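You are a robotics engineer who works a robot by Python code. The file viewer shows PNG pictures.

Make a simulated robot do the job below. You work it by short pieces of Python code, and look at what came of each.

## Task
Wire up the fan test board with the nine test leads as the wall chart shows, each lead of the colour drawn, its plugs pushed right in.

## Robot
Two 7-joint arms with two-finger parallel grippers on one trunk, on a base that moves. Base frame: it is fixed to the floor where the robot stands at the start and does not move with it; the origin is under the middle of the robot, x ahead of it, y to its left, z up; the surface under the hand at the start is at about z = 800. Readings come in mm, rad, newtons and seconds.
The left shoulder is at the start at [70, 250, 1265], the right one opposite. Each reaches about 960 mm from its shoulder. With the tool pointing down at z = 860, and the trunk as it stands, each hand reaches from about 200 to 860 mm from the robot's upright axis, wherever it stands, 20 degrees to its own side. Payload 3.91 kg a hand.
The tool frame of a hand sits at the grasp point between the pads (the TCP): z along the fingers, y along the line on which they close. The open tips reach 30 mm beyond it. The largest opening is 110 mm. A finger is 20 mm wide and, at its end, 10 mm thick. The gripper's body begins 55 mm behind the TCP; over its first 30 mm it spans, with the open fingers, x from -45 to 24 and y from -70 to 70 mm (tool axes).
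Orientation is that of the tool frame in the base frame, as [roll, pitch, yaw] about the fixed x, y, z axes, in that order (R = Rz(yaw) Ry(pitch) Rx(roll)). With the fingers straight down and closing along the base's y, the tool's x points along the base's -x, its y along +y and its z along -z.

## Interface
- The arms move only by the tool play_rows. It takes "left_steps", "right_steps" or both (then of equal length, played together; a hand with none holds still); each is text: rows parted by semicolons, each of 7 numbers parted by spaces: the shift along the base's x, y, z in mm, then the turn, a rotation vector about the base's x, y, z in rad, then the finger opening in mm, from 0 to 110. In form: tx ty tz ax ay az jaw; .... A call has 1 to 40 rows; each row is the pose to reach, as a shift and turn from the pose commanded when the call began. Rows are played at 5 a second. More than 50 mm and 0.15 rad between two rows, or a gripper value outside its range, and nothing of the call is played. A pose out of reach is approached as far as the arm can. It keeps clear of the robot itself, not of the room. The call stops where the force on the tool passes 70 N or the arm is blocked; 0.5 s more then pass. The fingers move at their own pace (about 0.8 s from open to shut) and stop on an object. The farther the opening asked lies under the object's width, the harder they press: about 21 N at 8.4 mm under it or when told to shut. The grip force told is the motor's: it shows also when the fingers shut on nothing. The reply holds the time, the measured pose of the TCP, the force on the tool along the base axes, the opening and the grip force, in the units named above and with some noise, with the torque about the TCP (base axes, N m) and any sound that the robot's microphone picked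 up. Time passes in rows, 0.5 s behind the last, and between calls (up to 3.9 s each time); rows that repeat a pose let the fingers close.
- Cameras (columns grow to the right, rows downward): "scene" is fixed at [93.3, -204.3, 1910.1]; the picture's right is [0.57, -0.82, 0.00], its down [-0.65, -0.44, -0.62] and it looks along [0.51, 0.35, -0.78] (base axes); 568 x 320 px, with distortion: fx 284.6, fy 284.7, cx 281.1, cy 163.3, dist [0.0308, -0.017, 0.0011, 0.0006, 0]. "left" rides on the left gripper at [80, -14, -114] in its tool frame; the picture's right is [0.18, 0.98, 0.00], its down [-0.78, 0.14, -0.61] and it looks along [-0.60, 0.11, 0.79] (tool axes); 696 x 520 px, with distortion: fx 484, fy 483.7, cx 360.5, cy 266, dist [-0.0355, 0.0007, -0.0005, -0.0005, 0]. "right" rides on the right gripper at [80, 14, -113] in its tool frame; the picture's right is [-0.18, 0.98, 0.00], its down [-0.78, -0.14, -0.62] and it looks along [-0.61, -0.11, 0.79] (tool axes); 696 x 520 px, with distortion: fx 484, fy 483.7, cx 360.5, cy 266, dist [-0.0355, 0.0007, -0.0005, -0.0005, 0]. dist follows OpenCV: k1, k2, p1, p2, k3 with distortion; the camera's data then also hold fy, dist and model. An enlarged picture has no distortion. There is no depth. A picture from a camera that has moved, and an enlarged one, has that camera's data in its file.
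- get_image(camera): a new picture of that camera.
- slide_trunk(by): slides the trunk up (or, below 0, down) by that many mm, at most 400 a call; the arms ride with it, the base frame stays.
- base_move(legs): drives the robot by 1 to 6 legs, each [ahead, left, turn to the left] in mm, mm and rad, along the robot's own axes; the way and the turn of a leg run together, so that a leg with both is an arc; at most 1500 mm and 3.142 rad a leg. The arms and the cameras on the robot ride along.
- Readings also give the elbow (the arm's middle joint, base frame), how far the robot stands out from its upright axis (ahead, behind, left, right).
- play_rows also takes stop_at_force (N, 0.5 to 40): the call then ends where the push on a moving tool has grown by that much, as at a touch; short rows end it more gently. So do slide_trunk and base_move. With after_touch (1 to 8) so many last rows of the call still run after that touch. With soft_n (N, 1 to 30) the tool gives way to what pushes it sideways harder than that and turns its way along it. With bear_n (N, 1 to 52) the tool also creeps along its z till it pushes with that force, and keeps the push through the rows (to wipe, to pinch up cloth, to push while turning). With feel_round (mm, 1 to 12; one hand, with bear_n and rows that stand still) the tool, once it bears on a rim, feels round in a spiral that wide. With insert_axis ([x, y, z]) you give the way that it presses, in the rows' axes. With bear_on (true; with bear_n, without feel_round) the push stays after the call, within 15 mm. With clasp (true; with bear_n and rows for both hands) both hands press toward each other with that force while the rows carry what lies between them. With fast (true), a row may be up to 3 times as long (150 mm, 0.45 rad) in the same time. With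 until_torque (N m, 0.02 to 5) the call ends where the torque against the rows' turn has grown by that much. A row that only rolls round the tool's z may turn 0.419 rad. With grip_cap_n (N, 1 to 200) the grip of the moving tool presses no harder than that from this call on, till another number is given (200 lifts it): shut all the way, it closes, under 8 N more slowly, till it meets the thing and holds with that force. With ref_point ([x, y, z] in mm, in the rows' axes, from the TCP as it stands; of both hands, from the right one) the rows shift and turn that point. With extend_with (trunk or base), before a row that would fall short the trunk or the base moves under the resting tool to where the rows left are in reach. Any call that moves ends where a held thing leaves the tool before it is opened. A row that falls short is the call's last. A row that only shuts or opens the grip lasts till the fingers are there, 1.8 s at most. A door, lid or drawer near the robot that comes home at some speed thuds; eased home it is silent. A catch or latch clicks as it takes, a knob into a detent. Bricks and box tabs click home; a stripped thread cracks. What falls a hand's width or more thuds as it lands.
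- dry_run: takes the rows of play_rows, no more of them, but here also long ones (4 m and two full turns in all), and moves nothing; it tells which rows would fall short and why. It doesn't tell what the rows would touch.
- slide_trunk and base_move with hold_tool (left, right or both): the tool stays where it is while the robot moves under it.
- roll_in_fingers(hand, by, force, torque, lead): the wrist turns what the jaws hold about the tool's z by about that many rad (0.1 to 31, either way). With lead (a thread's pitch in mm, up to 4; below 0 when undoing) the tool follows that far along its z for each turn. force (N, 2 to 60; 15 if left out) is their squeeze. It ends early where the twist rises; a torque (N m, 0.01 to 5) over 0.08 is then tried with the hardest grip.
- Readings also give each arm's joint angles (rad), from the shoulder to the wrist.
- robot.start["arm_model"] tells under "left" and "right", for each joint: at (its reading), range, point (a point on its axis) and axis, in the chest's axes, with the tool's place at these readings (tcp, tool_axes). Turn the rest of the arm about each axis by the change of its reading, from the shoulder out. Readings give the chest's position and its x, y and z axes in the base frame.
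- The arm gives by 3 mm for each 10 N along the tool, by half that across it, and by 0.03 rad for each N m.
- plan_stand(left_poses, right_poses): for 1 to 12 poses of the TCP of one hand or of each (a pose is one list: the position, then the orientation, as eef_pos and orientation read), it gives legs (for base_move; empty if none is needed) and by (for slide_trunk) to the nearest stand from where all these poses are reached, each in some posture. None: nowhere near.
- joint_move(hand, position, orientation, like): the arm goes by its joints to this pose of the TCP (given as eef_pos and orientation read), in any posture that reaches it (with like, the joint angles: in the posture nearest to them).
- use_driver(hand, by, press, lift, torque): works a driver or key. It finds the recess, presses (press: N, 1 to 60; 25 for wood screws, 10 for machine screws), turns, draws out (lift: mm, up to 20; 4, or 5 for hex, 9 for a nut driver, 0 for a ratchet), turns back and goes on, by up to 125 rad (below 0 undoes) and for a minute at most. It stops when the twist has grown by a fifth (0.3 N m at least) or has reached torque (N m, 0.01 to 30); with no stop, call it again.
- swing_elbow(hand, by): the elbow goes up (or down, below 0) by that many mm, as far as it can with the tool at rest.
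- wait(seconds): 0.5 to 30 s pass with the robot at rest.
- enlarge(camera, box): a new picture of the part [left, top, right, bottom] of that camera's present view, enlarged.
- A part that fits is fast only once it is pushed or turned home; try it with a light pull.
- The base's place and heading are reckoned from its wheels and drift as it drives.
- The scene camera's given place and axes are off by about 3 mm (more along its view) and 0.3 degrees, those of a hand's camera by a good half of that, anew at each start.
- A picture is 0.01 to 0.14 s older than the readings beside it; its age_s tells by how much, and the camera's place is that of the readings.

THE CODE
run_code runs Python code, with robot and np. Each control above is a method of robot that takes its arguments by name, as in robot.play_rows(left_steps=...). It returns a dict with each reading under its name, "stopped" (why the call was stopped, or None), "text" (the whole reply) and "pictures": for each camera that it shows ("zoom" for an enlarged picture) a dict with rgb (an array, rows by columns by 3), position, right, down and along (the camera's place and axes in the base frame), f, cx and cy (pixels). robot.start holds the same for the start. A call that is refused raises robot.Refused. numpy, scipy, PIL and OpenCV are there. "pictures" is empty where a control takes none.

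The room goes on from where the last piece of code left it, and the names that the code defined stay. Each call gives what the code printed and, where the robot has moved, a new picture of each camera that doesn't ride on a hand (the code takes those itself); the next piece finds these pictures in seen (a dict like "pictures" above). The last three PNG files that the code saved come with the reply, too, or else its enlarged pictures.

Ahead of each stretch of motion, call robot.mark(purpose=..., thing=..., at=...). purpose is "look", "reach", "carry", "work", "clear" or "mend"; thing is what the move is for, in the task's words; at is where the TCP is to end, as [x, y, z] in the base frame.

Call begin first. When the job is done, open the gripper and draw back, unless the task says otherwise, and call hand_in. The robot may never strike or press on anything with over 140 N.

Request:
begin()

```text
The code runs in /workdir/runs/start0.
time: 0.0
left_eef_pos: [372.1, 391.0, 1221.8]
left_orientation: [3.141, 0.0, -3.141]
left_force: [-1.1, 0.6, -0.2]
left_moment: [-0.03, 0.04, -0.02]
left_width: 110.0
left_grasp_force: 0.1
left_joint angles: [1.223, 1.4, -0.693, 2.272, 1.887, -2.009, 0.918]
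left_elbow: [149.7, 643.8, 1251.4]
right_eef_pos: [500.6, 12.3, 1215.8]
right_orientation: [-3.14, -0.002, -3.141]
right_force: [0.0, 0.2, 1.1]
right_moment: [0.01, 0.01, -0.01]
right_width: 110.0
right_grasp_force: 0.1
right_joint angles: [1.95, 0.314, -1.635, 1.77, -1.21, 1.553, -1.702]
right_elbow: [429.6, -354.3, 1411.6]
trunk travel left (down, up): [-700.0, 240.0]
robot x, y, heading: [-0.1, -0.9, 0.003]
stands out: [546.0, 290.0, 723.0, 414.0]
chest position: [3.6, 2.9, 1265.1]
chest axes: [[1.0, 0.0, -0.0032], [0.0, 1.0, -0.0015], [0.0032, 0.0015, 1.0]]
at 0 s; pictures: scene
```

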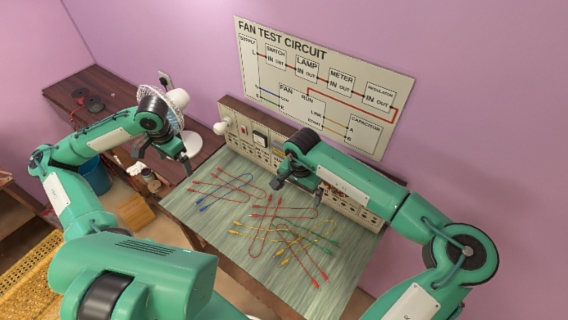

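```python
import numpy as np, cv2
from PIL import Image
print(robot.start.keys())
print(robot.start['arm_model'])
def sv(p,name,scale=1):
    im=Image.fromarray(np.asarray(p['rgb']).astype('uint8'))
    if scale!=1: im=im.resize((int(im.width*scale),int(im.height*scale)),Image.LANCZOS)
    im.save(name)
def cam(p): return {k:v for k,v in p.items() if k!='rgb'}
r=robot.enlarge(camera='scene',box=[225,5,425,170]); z=r['pictures']['zoom']; sv(z,'chart.png'); print(cam(z), z['rgb'].shape)
L0=robot.get_image(camera='left')['pictures']['left']; sv(L0,'l.png'); print(cam(L0))
R0=robot.get_image(camera='right')['pictures']['right']; sv(R0,'r.png'); print(cam(R0))
```

```text
dict_keys(['stopped', 'text', 'time', 'left_eef_pos', 'left_orientation', 'left_force', 'left_moment', 'left_width', 'left_grasp_force', 'left_joint angles', 'left_elbow', 'right_eef_pos', 'right_orientation', 'right_force', 'right_moment', 'right_width', 'right_grasp_force', 'right_joint angles', 'right_elbow', 'trunk travel left (down, up)', 'robot x, y, heading', 'stands out', 'chest position', 'chest axes', 'pictures', 'arm_model'])
{'left': {'at': [1.22278, 1.39975, -0.69377, 2.27312, 1.88705, -2.00922, 0.91822], 'range': [[-1.15192, 2.96706], [-0.40143, 2.56563], [-2.56563, 2.56563], [0.03491, 2.51327], [-2.86234, 2.86234], [-2.00713, 2.00713], [-3.00197, 3.00197]], 'point': [[65.9, 172.5, 0.8], [65.9, 248.1, 0.9], [85.1, 366.4, -5.8], [147.1, 640.1, -11.3], [225.4, 568.4, 44.9], [363.1, 387.2, 152.0], [363.4, 387.3, 97.0]], 'axis': [[0.0, -1.0, -0.0015], [0.338, -0.0014, 0.9412], [-0.1602, -0.9855, 0.0561], [0.4969, -0.1296, -0.8581], [-0.5475, 0.7204, -0.4259], [-0.7945, -0.6073, -0.006], [-0.0057, -0.0024, 1.0]], 'slides': [False, False, False, False, False, False, False], 'tcp': [364.2, 387.6, -38.0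], 'tool_axes': [[-1.0, -0.0002, -0.0057], [-0.0002, 1.0, 0.0024], [0.0057, 0.0024, -1.0]]}, 'right': {'at': [1.94901, 0.31433, -1.63537, 1.76889, -1.21004, 1.55369, -1.70152], 'range': [[-1.15192, 2.96706], [-0.40143, 2.56563], [-2.56563, 2.56563], [0.03491, 2.51327], [-2.86234, 2.86234], [-2.00713, 2.00713], [-3.00197, 3.00197]], 'point': [[65.9, -176.3, 0.3], [65.9, -251.9, 0.2], [171.8, -289.1, 42.6], [425.2, -356.8, 142.7], [459.2, -241.8, 148.1], [492.0, 7.7, 144.5], [492.3, 7.8, 89.5]], 'axis': [[0.0, -1.0, -0.0015], [0.3722, 0.0014, -0.9282], [0.8827, -0.3097, 0.3535], [-0.3529, 0.06, 0.9337], [0.1306, 0.9913, -0.0144], [-0.9914, 0.1305, -0.0051], [0.0054, 0.002, -1.0]], 'slides': [False, False, False, False, False, False, False], 'tcp': [493.1, 8.0, -45.5], 'tool_axes': [[-1.0, 0.0001, -0.0054], [0.0001, 1.0, 0.002], [0.0054, 0.002, -1.0]]}}
{'position': array([  93.3, -204.3, 1910.1]), 'right': array([ 0.5658, -0.8246,  0.    ]), 'down': array([-0.6453, -0.4428, -0.6225]), 'along': array([ 0.5133,  0.3522, -0.7826]), 'f': 554.1, 'cx': 199.5, 'cy': 306.0, 'age_s': 0.018} (319, 568, 3)
{'position': array([ 292.6,  376.3, 1336.7]), 'right': array([-1.784e-01,  9.840e-01,  3.000e-04]), 'down': array([0.7761, 0.1405, 0.6148]), 'along': array([ 0.6049,  0.11  , -0.7887]), 'f': 484.0, 'cx': 360.5, 'cy': 266.0, 'fy': 483.7, 'dist': array([-0.0355,  0.0007, -0.0005, -0.0005,  0.    ]), 'model': 'radial', 'age_s': 0.044}
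{'position': array([ 420.8,   25.4, 1329.6]), 'right': array([1.795e-01, 9.838e-01, 2.000e-04]), 'down': array([ 0.7756, -0.1416,  0.6151]), 'along': array([ 0.6051, -0.1104, -0.7884]), 'f': 484.0, 'cx': 360.5, 'cy': 266.0, 'fy': 483.7, 'dist': array([-0.0355,  0.0007, -0.0005, -0.0005,  0.    ]), 'model': 'radial', 'age_s': 0.034}
at 0 s; pictures: chart.png, l.png, r.png
```

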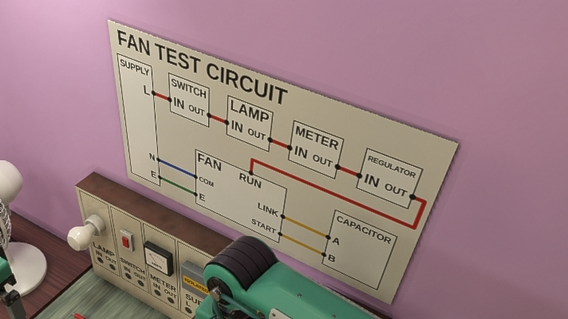

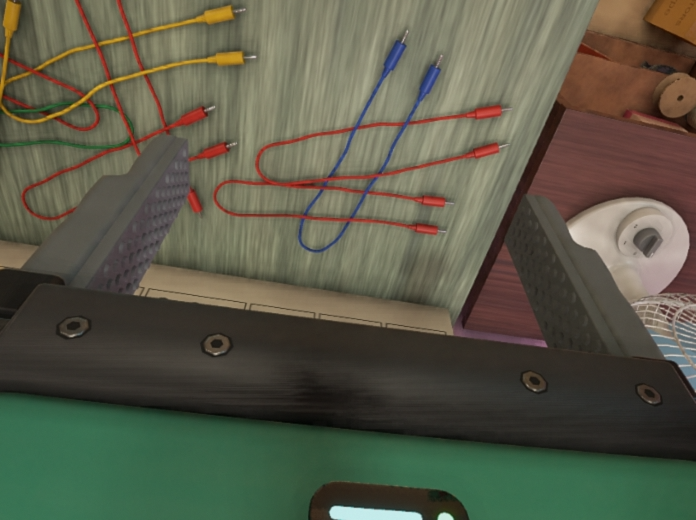

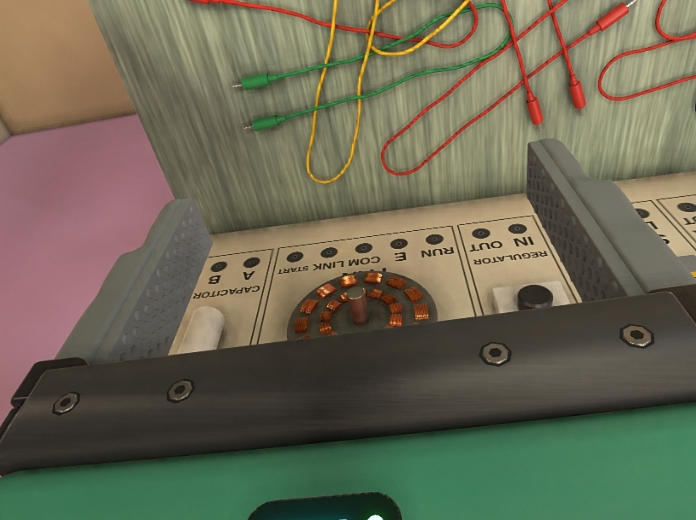

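```python
S0=robot.get_image(camera='scene')['pictures']['scene']; print(cam(S0))
def zoom(c,box,name=None,scale=1):
    z=robot.enlarge(camera=c,box=box)['pictures']['zoom']
    if name: sv(z,name,scale)
    return z
zb1=zoom('scene',[205,90,315,185],'a.png',2); print(cam(zb1))
zb2=zoom('scene',[300,165,410,245],'b.png',2); print(cam(zb2))
zb3=zoom('scene',[155,145,355,305],'c.png',2); print(cam(zb3))
```

```text
{'position': array([  93.3, -204.3, 1910.1]), 'right': array([ 0.5658, -0.8246,  0.    ]), 'down': array([-0.6453, -0.4428, -0.6225]), 'along': array([ 0.5133,  0.3522, -0.7826]), 'f': 284.6, 'cx': 281.1, 'cy': 163.3, 'fy': 284.7, 'dist': array([ 0.0308, -0.017 ,  0.0011,  0.0006,  0.    ]), 'model': 'radial', 'age_s': 0.018}
{'position': array([  93.3, -204.3, 1910.1]), 'right': array([ 0.5658, -0.8246,  0.    ]), 'down': array([-0.6453, -0.4428, -0.6225]), 'along': array([ 0.5133,  0.3522, -0.7826]), 'f': 957.3, 'cx': 354.7, 'cy': 246.1, 'age_s': 0.018}
{'position': array([  93.3, -204.3, 1910.1]), 'right': array([ 0.5658, -0.8246,  0.    ]), 'down': array([-0.6453, -0.4428, -0.6225]), 'along': array([ 0.5133,  0.3522, -0.7826]), 'f': 1138.2, 'cx': -9.9, 'cy': -6.6, 'age_s': 0.018}
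{'position': array([  93.3, -204.3, 1910.1]), 'right': array([ 0.5658, -0.8246,  0.    ]), 'down': array([-0.6453, -0.4428, -0.6225]), 'along': array([ 0.5133,  0.3522, -0.7826]), 'f': 572.1, 'cx': 335.9, 'cy': 36.6, 'age_s': 0.018}
at 0 s; pictures: a.png, b.png, c.png
```

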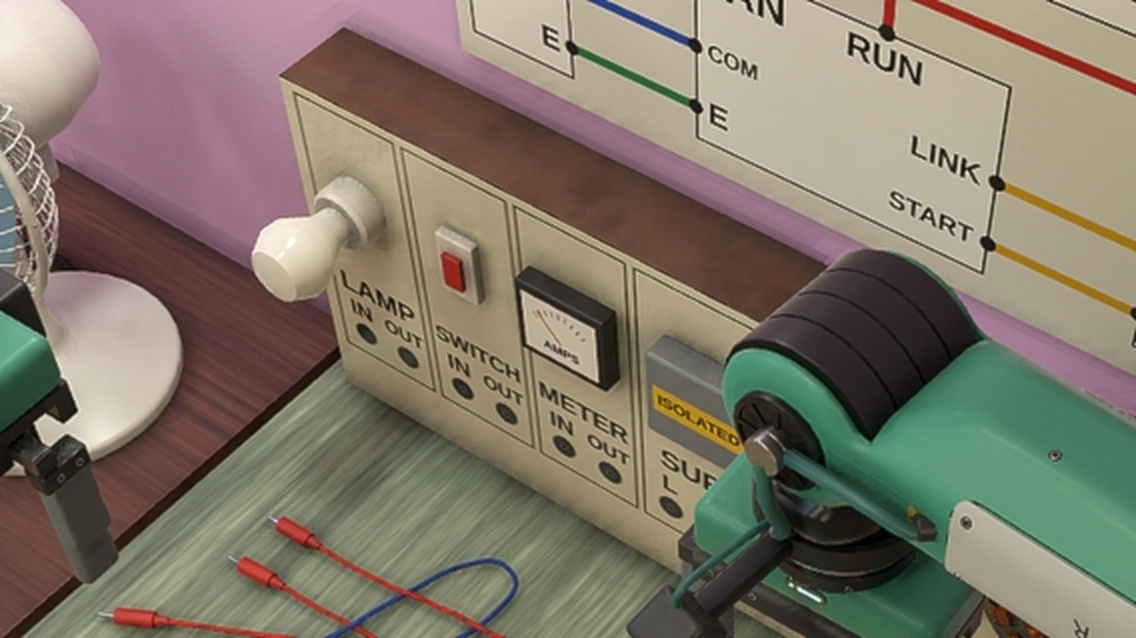

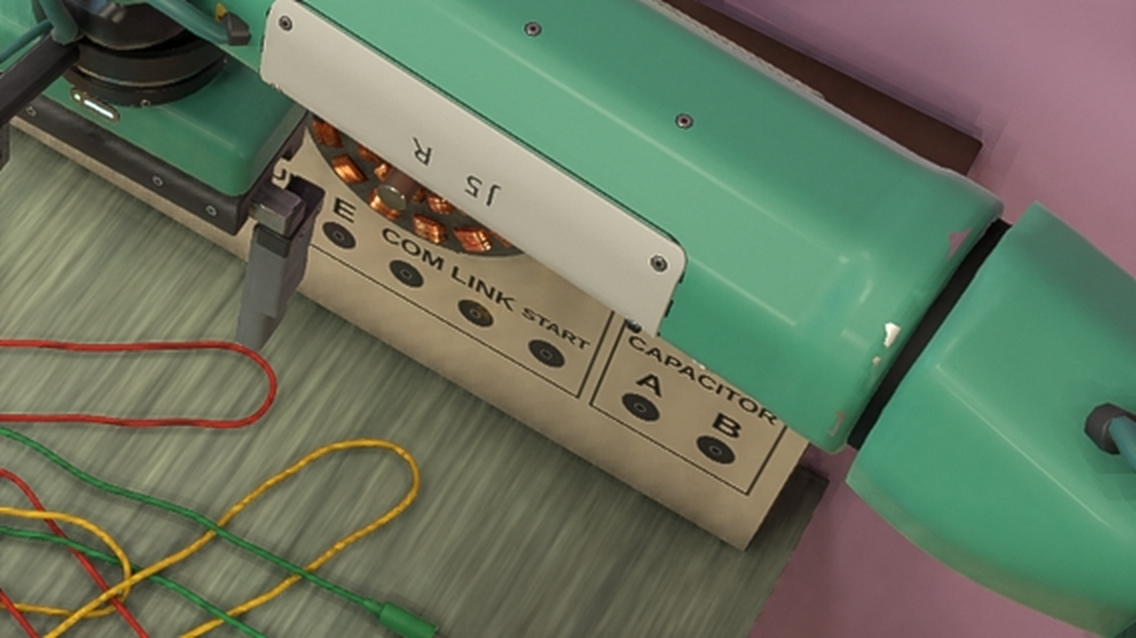

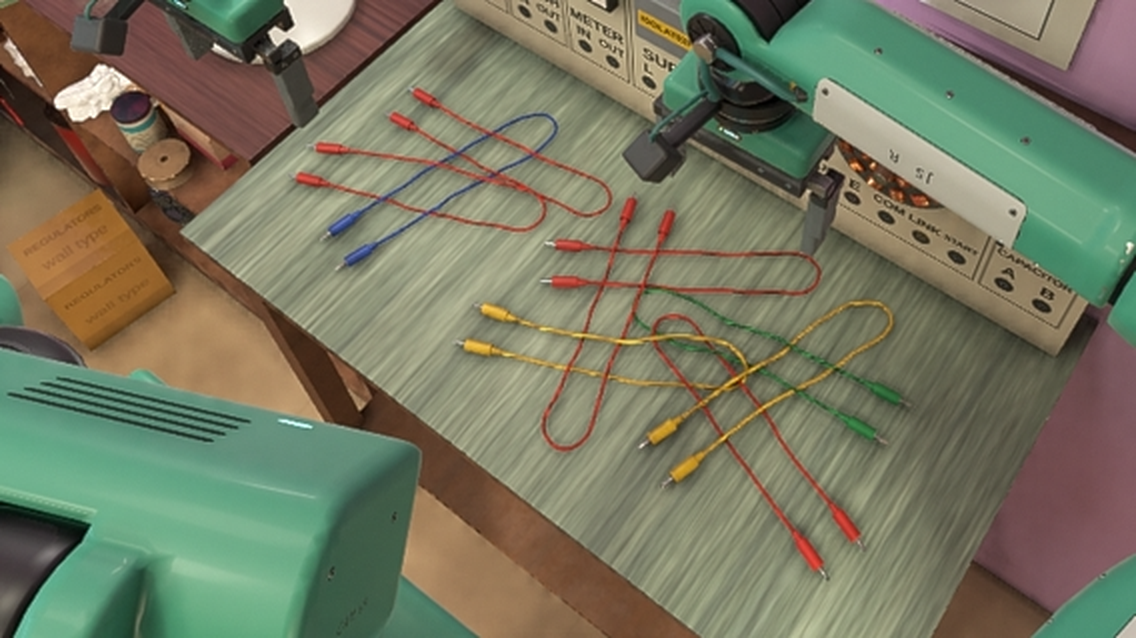

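```python
def ray(p,u,v):
    f=p['f']; fy=p.get('fy',f)
    if 'dist' in p:
        K=np.array([[f,0,p['cx']],[0,fy,p['cy']],[0,0,1]])
        x,y=cv2.undistortPoints(np.array([[[u,v]]],float),K,np.array(p['dist']))[0,0]
    else: x,y=(u-p['cx'])/f,(v-p['cy'])/fy
    d=x*np.array(p['right'])+y*np.array(p['down'])+np.array(p['along'])
    return np.array(p['position'],float),d/np.linalg.norm(d)
def hit(p,u,v,ax,val):
    o,d=ray(p,u,v); return o+d*(val-o[ax])/d[ax]
def proj(p,P):
    P=np.atleast_2d(P)-p['position']; X=np.stack([P@p['right'],P@p['down'],P@p['along']],1)
    f=p['f']; fy=p.get('fy',f)
    K=np.array([[f,0,p['cx']],[0,fy,p['cy']],[0,0,1]])
    return cv2.projectPoints(X,np.zeros(3),np.zeros(3),K,np.array(p.get('dist',np.zeros(5))))[0][:,0]
def tri(obs):
    A=np.zeros((3,3));b=np.zeros(3)
    rs=[ray(*o) for o in obs]
    for o,d in rs:
        M=np.eye(3)-np.outer(d,d);A+=M;b+=M@o
    P=np.linalg.solve(A,b)
    return P,[round(float(np.linalg.norm(np.cross(P-o,d))),1) for o,d in rs]
np.set_printoptions(precision=2,suppress=True,linewidth=160)
zr1=zoom('right',[190,190,450,330],'a.png',2); print(cam(zr1),zr1['rgb'].shape)
zr2=zoom('right',[440,160,696,300],'b.png',2); print(cam(zr2))
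zr3=zoom('right',[170,0,696,200],'c.png',2); print(cam(zr3))
```

```text
{'position': array([ 420.8,   25.4, 1329.6]), 'right': array([0.18, 0.98, 0.  ]), 'down': array([ 0.78, -0.14,  0.62]), 'along': array([ 0.61, -0.11, -0.79]), 'f': 1290.4, 'cx': 456.7, 'cy': 274.5, 'age_s': 0.034} (517, 696, 3)
{'position': array([ 420.8,   25.4, 1329.6]), 'right': array([0.18, 0.98, 0.  ]), 'down': array([ 0.78, -0.14,  0.62]), 'along': array([ 0.61, -0.11, -0.79]), 'f': 1282.0, 'cx': -211.0, 'cy': 355.6, 'age_s': 0.034}
{'position': array([ 420.8,   25.4, 1329.6]), 'right': array([0.18, 0.98, 0.  ]), 'down': array([ 0.78, -0.14,  0.62]), 'along': array([ 0.61, -0.11, -0.79]), 'f': 624.8, 'cx': 249.6, 'cy': 358.4, 'age_s': 0.034}
at 0 s; pictures: a.png, b.png, c.png
```

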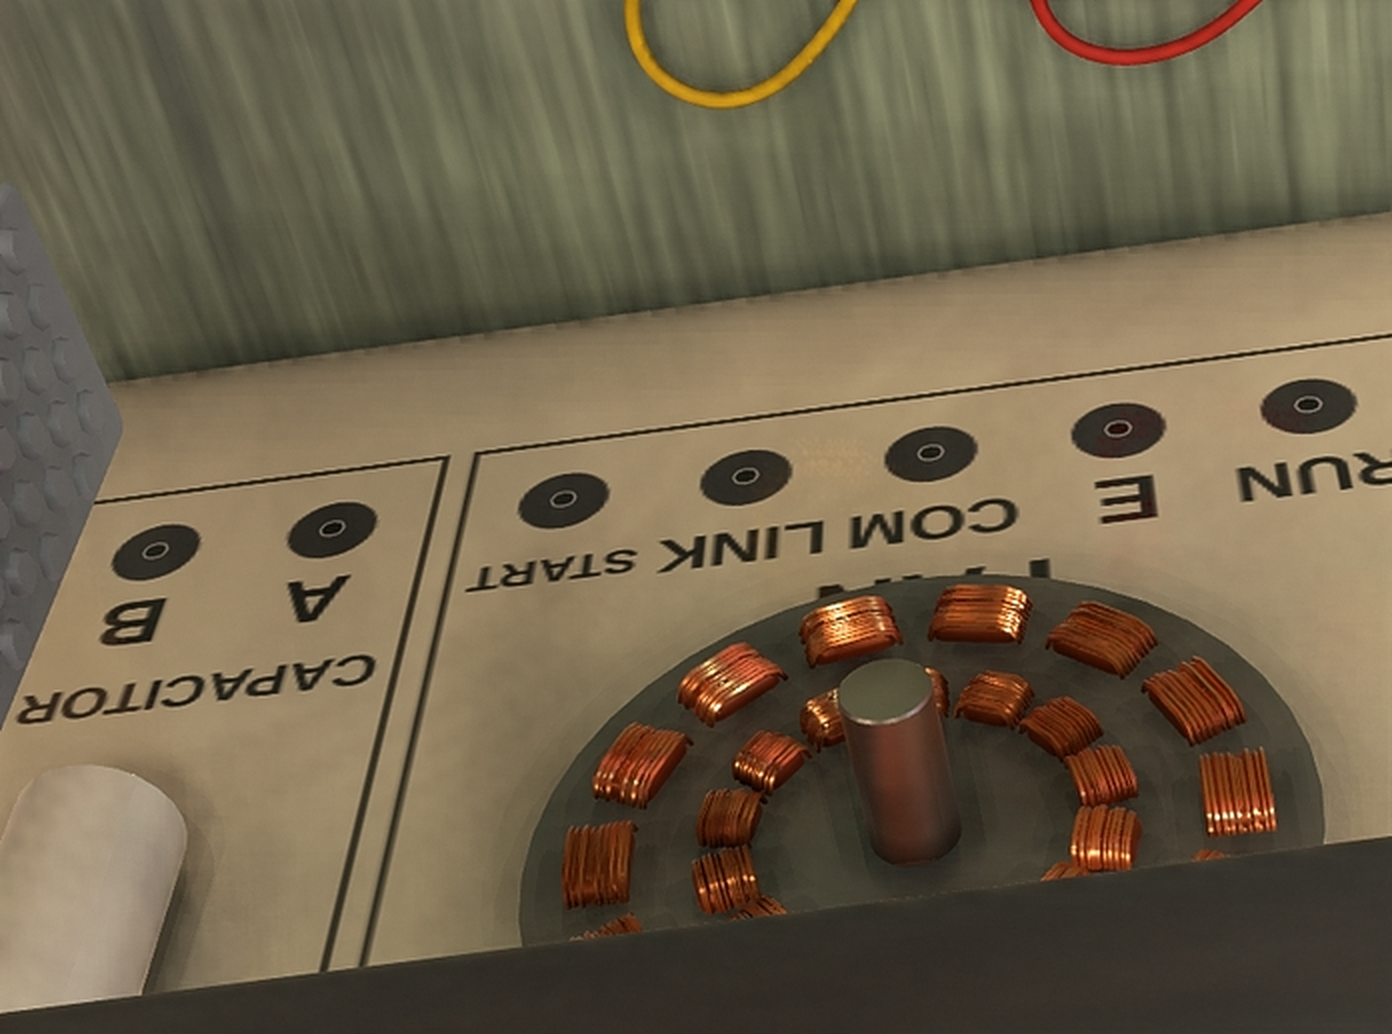

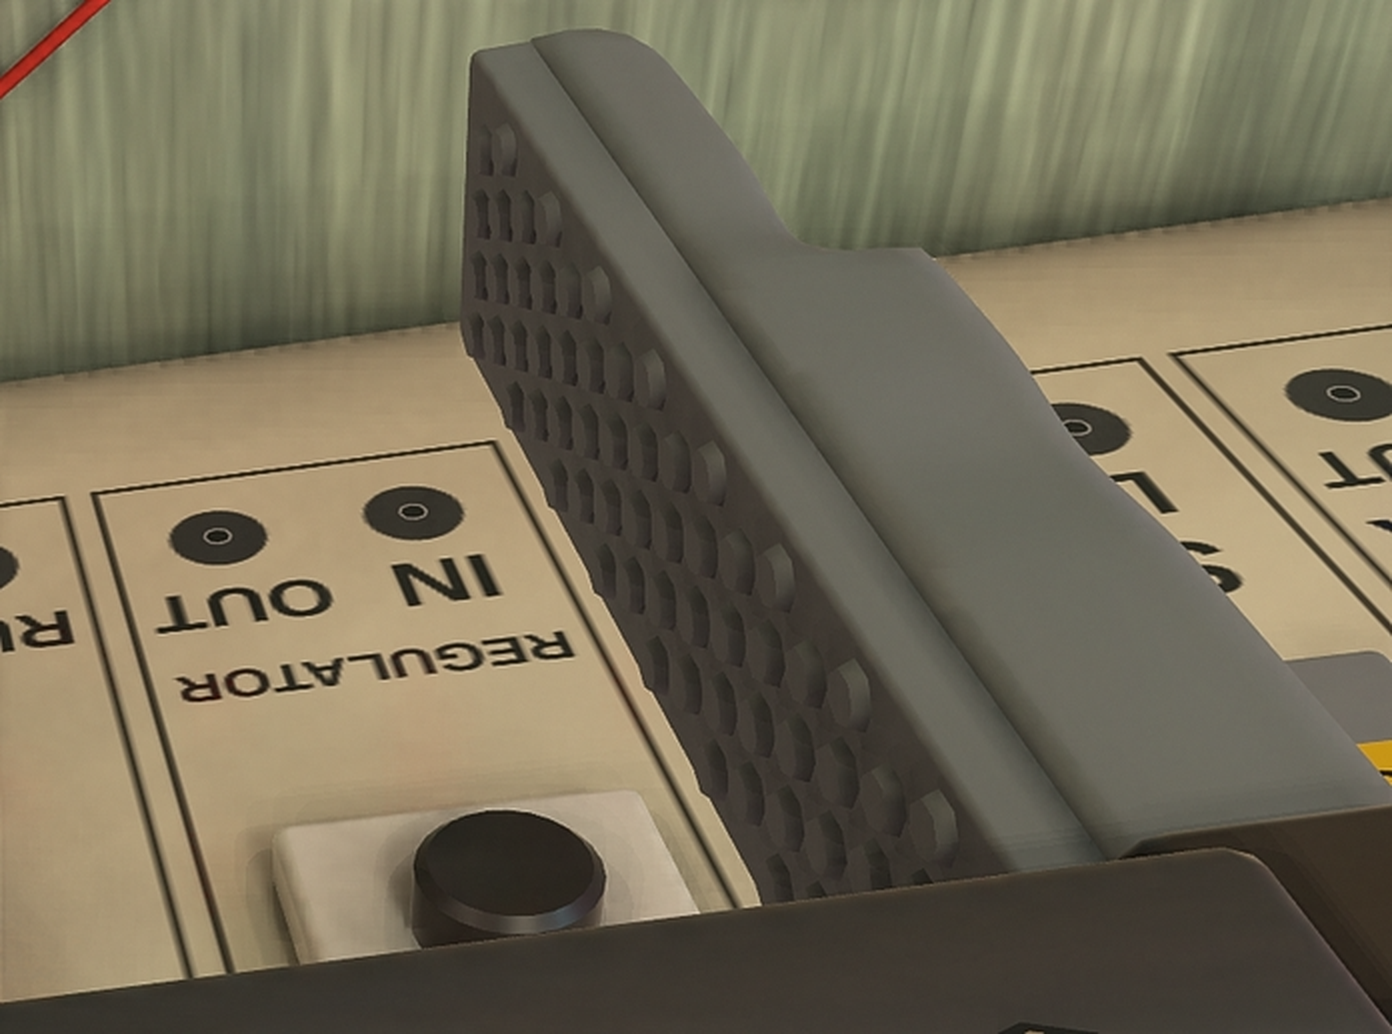

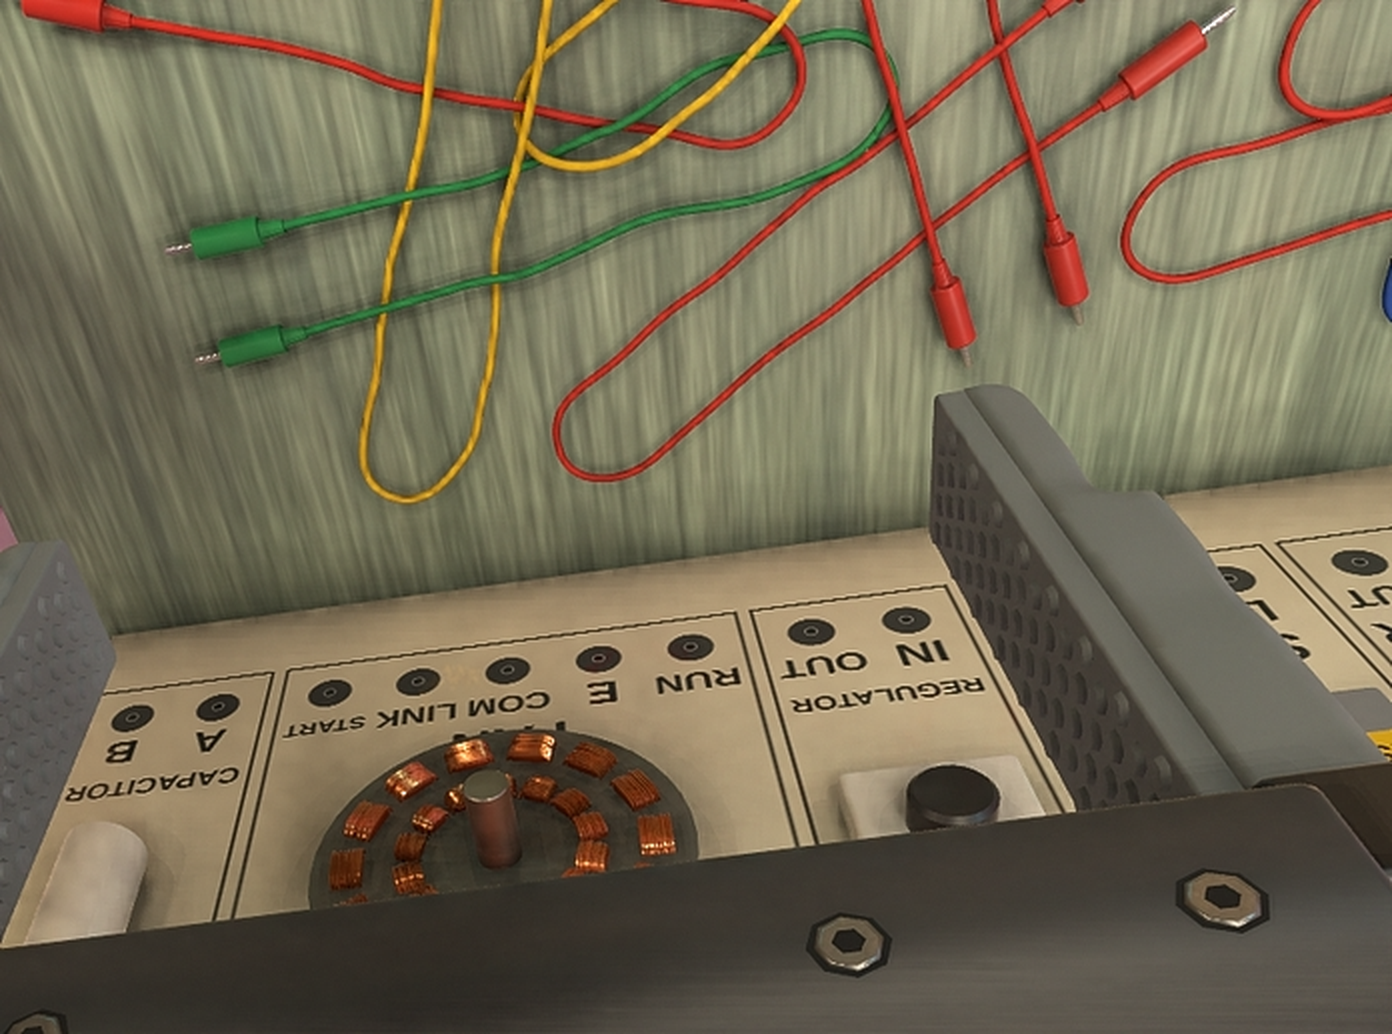

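```python
def h(u,v,s=2): return ((u+0.5)/s-0.5,(v+0.5)/s-0.5)
pairs={'B':((zr1,156,551),(zb2,715,450)),'A':((zr1,332,528),(zb2,641,407)),'START':((zr1,563,499),(zb2,546,353)),'LINK':((zr1,746,476),(zb2,475,313)),'COM':((zr1,931,453),(zb2,406,273)),'FE':((zr1,1119,429),(zb2,339,235)),'L':((zr2,1076,427),(zb1,670,507)),'MO':((zr2,1343,393),(zb1,610,472)),
'g1':((zr3,226,237),(zb3,861,427)),'g2':((zr3,252,345),(zb3,886,393)),'r1':((zr3,953,312),(zb3,667,222)),'r2':((zr3,1066,268),(zb3,628,209)),'r3':((zr3,1162,60),(zb3,569,245))}
for k,v in pairs.items():
    print(k,*tri([(p,*h(a,b)) for p,a,b in v]))
zl1=zoom('left',[170,0,540,270],'a.png',2)
zl2=zoom('left',[0,0,270,240],'b.png',2)
zc=zoom('scene',[215,185,345,295],'c.png',2)
```

```text
B [ 742.69 -208.42  867.77] [1.7, 1.7]
A [ 744.41 -167.56  866.78] [1.6, 1.6]
START [ 744.86 -113.84  867.99] [1.7, 1.7]
LINK [745.99 -72.45 867.57] [2.0, 2.0]
COM [746.96 -31.04 867.93] [1.9, 1.9]
FE [748.57  10.32 866.83] [2.1, 2.1]
L [719.53 256.25 918.52] [0.8, 0.8]
MO [733.1  315.65 900.64] [1.3, 1.3]
g1 [ 557.97 -114.21  800.62] [1.0, 1.0]
g2 [ 604.43 -117.89  799.03] [1.1, 1.1]
r1 [663.54 194.7  757.11] [0.2, 0.2]
r2 [649.34 241.08 763.36] [1.0, 1.0]
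r3 [562.97 260.2  786.67] [2.1, 2.1]
at 0 s; pictures: a.png, b.png, c.png
```

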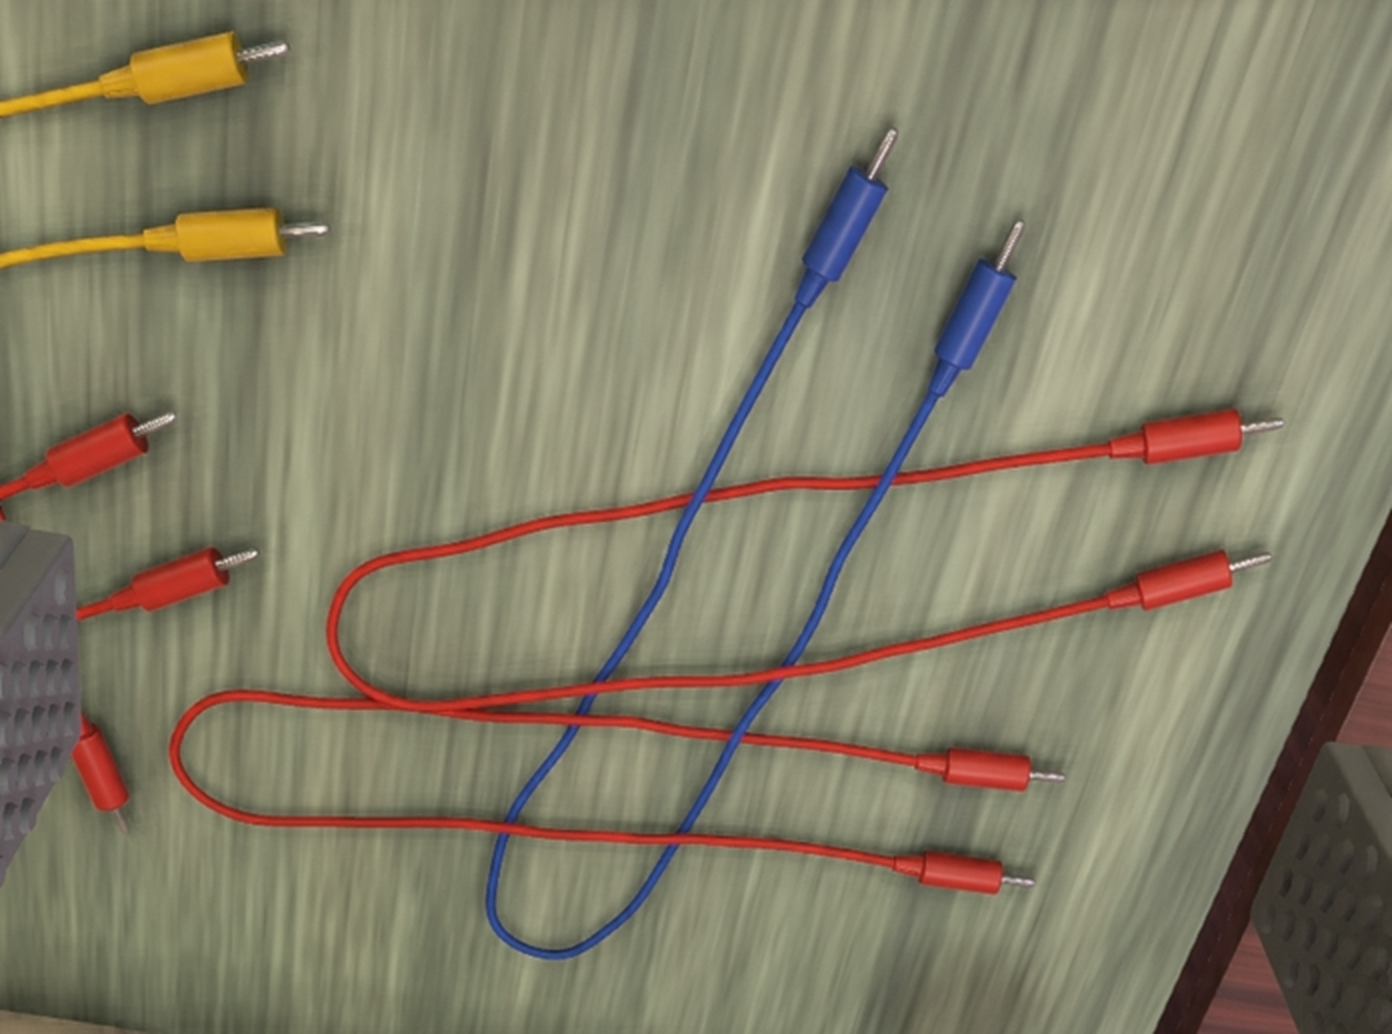

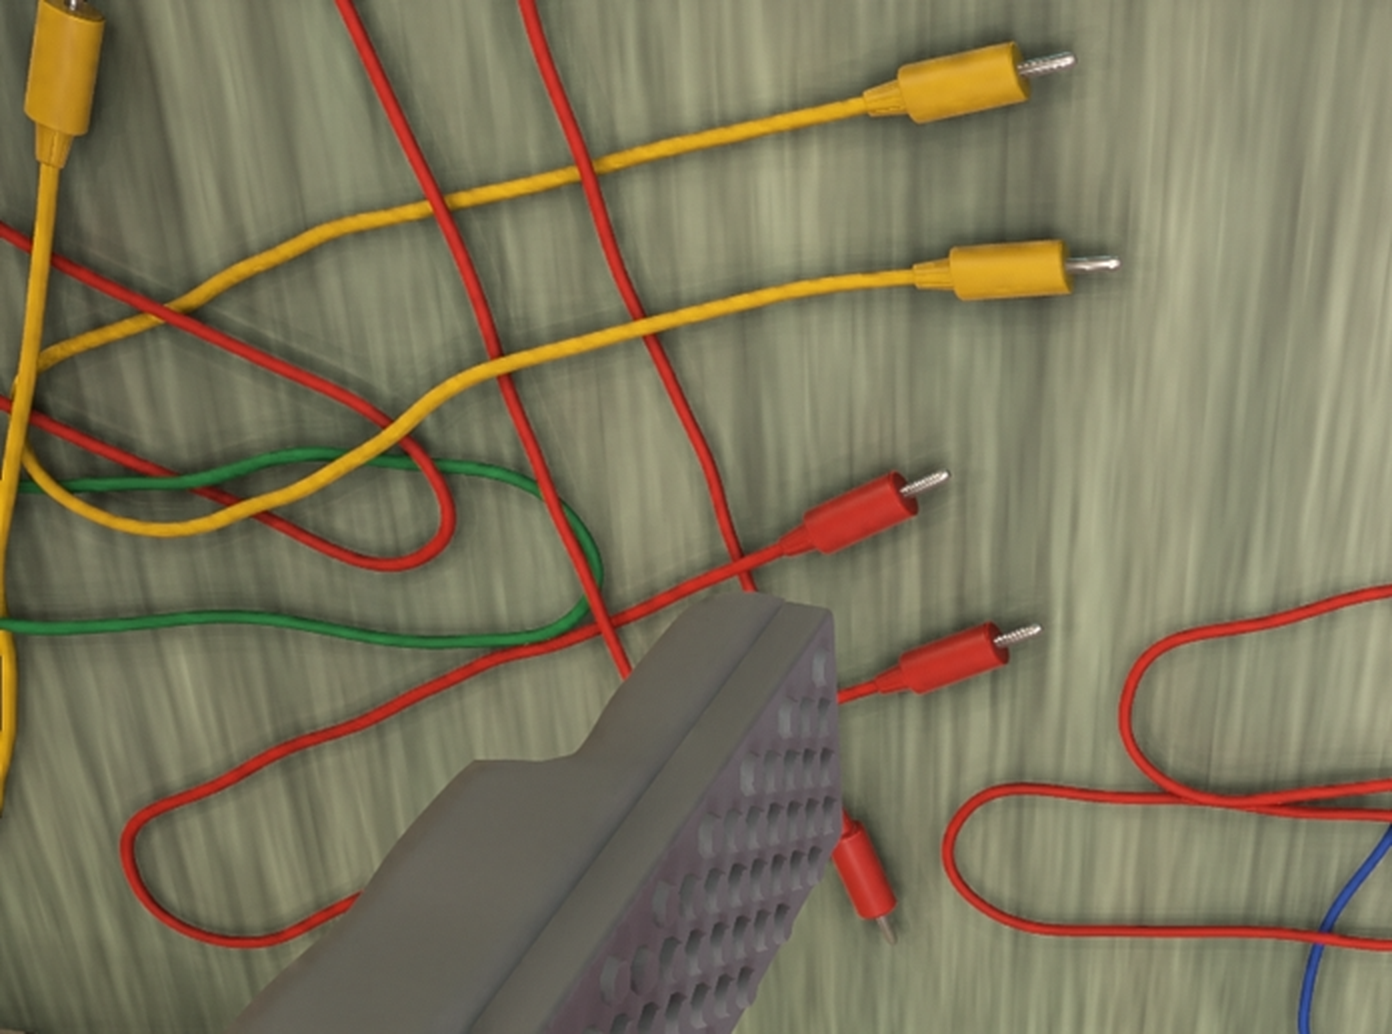

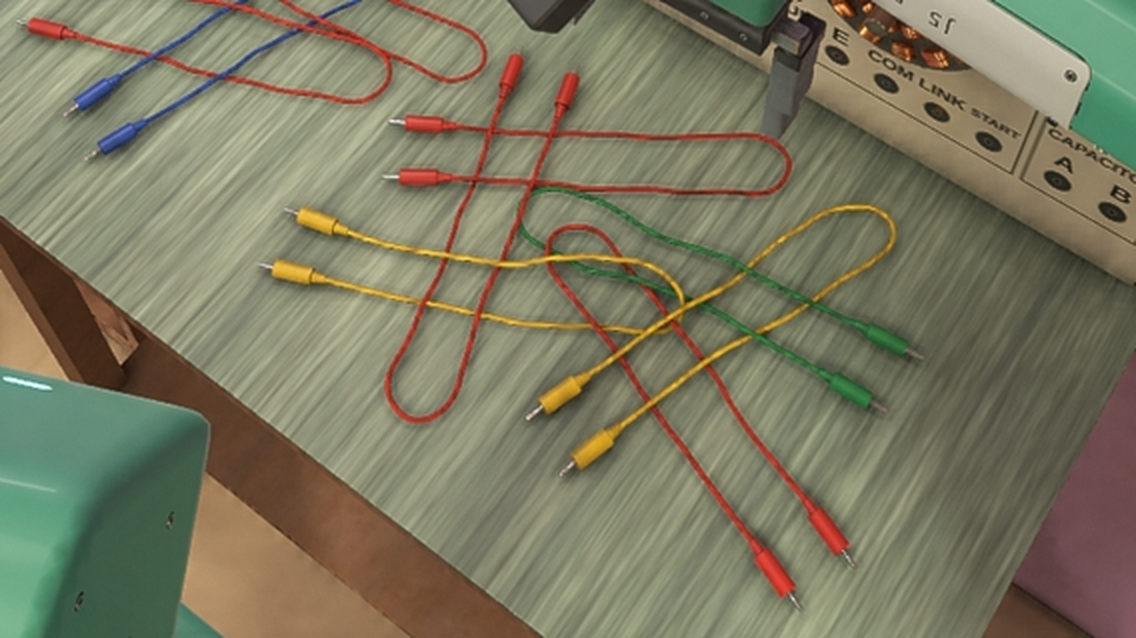

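```python
pairs={'A1':((zl1,1192,436),(zb3,310,179)),'B1':((zl1,1184,578),(zb3,330,148)),'A2':((zl1,988,768),(zb3,403,121)),'B2':((zl1,961,872),(zb3,425,97)),'b1':((zl1,845,224),(zb3,357,255)),'b2':((zl1,976,315),(zb3,343,224)),
'y1':((zl1,188,68),(zb3,478,347)),'y2':((zl1,229,234),(zb3,495,312)),'C1':((zl1,97,450),(zb3,566,281)),'C2':((zl1,181,578),(zb3,569,245)),'D1':((zl1,102,770),(zb3,628,209)),
'C2lr':((zl1,181,578),(zr3,1162,60)),'D1lr':((zl1,102,770),(zr3,1066,268))}
for k,v in pairs.items():
    print(k,*tri([(p,*h(a,b)) for p,a,b in v]))
def topview(p,z=803,x0=250,x1=800,y0=-330,y1=680,s=1.4,grid=True):
    xs=np.arange(x1,x0,-1/s); ys=np.arange(y1,y0,-1/s)
    X,Y=np.meshgrid(xs,ys,indexing='ij')
    P=np.stack([X.ravel(),Y.ravel(),np.full(X.size,z)],1)-p['position']
    a=P@p['along']; x=(P@p['right'])/a; y=(P@p['down'])/a
    if 'dist' in p:
        k1,k2,p1,p2,k3=p['dist']; r2=x*x+y*y; c=1+k1*r2+k2*r2*r2
        x,y=x*c+2*p1*x*y+p2*(r2+2*x*x),y*c+p1*(r2+2*y*y)+2*p2*x*y
    u=(p['f']*x+p['cx']); v=(p.get('fy',p['f'])*y+p['cy']); u[a<0]=-10
    im=cv2.remap(np.asarray(p['rgb']).astype('uint8'),u.reshape(X.shape).astype('float32'),v.reshape(X.shape).astype('float32'),cv2.INTER_CUBIC)
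    if grid: im=addgrid(im,x0,x1,y0,y1,s)
    return im
def addgrid(im,x0,x1,y0,y1,s,st=50):
    im=im.copy()
    for x in range(int(np.ceil(x0/st))*st,int(x1),st):
        for y in range(int(np.ceil(y0/st))*st,int(y1),st):
            cv2.drawMarker(im,(int((y1-y)*s),int((x1-x)*s)),(255,255,255),cv2.MARKER_CROSS,5)
        cv2.putText(im,str(x),(2,int((x1-x)*s)+4),0,0.45,(255,255,0),1)
    for y in range(int(np.ceil(y0/st))*st,int(y1),st): cv2.putText(im,str(y),(int((y1-y)*s)-12,im.shape[0]-4),0,0.45,(255,255,0),1)
    return im
def scene_top(name='top.png',z=804,s=1.5):
    acc=None
    for box in ([150,140,265,235],[205,165,320,260],[230,215,345,310],[280,180,395,275]):
        p=zoom('scene',box); im=topview(p,z=z,s=s,grid=False)
        m=cv2.erode((im.sum(2)>0).astype('uint8'),np.ones((7,7)))>0
        if acc is None: acc=np.zeros_like(im)
        acc[m]=im[m]
    Image.fromarray(addgrid(acc,250,800,-330,680,s)).save(name)
scene_top()
```

```text
A1 [459.4  554.53 797.42] [2.0, 2.0]
B1 [504.09 567.5  797.  ] [2.0, 2.0]
A2 [582.42 523.89 797.31] [2.4, 2.4]
B2 [622.95 524.52 801.18] [2.7, 2.7]
b1 [417.15 436.68 801.03] [2.7, 2.7]
b2 [437.21 480.47 796.32] [1.5, 1.5]
y1 [409.04 254.94 803.51] [3.0, 3.0]
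y2 [449.62 266.22 803.82] [3.0, 3.0]
C1 [520.84 227.26 802.79] [2.2, 2.2]
C2 [558.22 252.08 802.64] [2.4, 2.4]
D1 [632.82 225.53 803.78] [2.9, 2.9]
C2lr [558.11 253.31 807.86] [0.2, 0.2]
D1lr [633.26 226.23 806.32] [1.2, 1.2]
at 0 s; pictures: top.png
```

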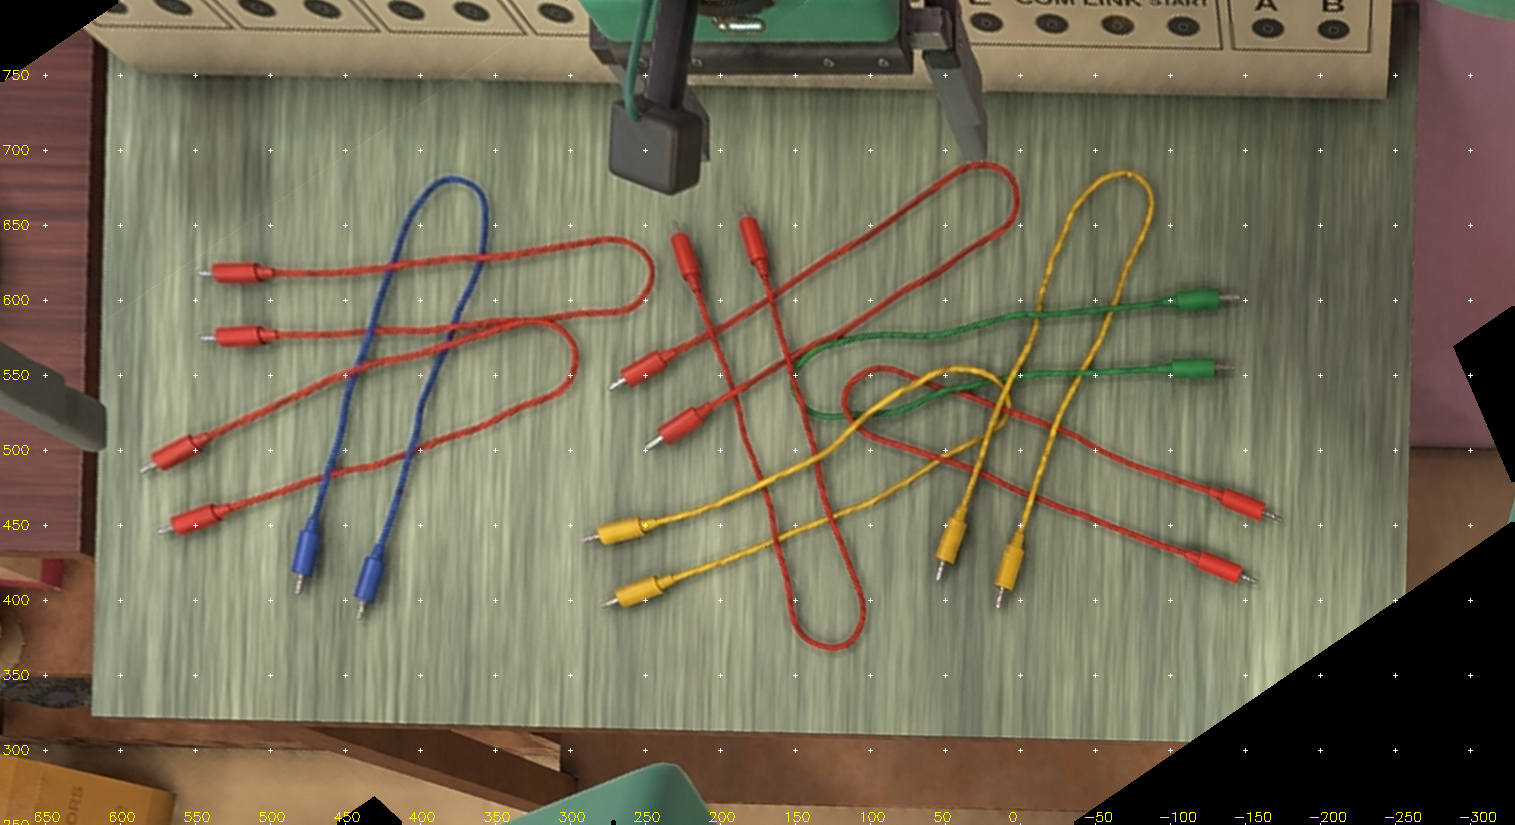

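```python
def hitplane(p,u,v,P0,n):
    o,d=ray(p,u,v); return o+d*((np.array(P0)-o)@n)/(d@n)
# foot line of the board as the right camera sees it
for uv in [(120,381),(700,302),(1385,214)]: print('foot',hit(zr1,*h(*uv),2,800))
for uv in [(5,380),(450,322),(940,258),(1385,201)]: print('foot',hit(zr2,*h(*uv),2,800))
for uv in [(350,383),(670,563)]: print('foot s',hit(zb1,*h(*uv),2,798))
for uv in [(745,548),(300,293)]: print('foot s',hit(zb2,*h(*uv),2,798))
za=zoom('scene',[120,80,215,185],'a.png',2)
zb=zoom('scene',[260,120,340,215],'b.png',2)
zcc=zoom('scene',[205,105,265,160],'c.png',2)
```

```text
foot [ 739.88 -232.68  800.  ]
foot [743.18 -86.07 800.  ]
foot [748.35  78.82 800.  ]
foot [747.01  69.07 800.  ]
foot [750.05 172.85 800.  ]
foot [753.25 283.41 800.  ]
foot [756.36 380.66 800.  ]
foot s [754.24 588.65 798.  ]
foot s [753.02 283.26 798.  ]
foot s [ 740.08 -244.37  798.  ]
foot s [742.95  23.04 798.  ]
at 0 s; pictures: a.png, b.png, c.png
```

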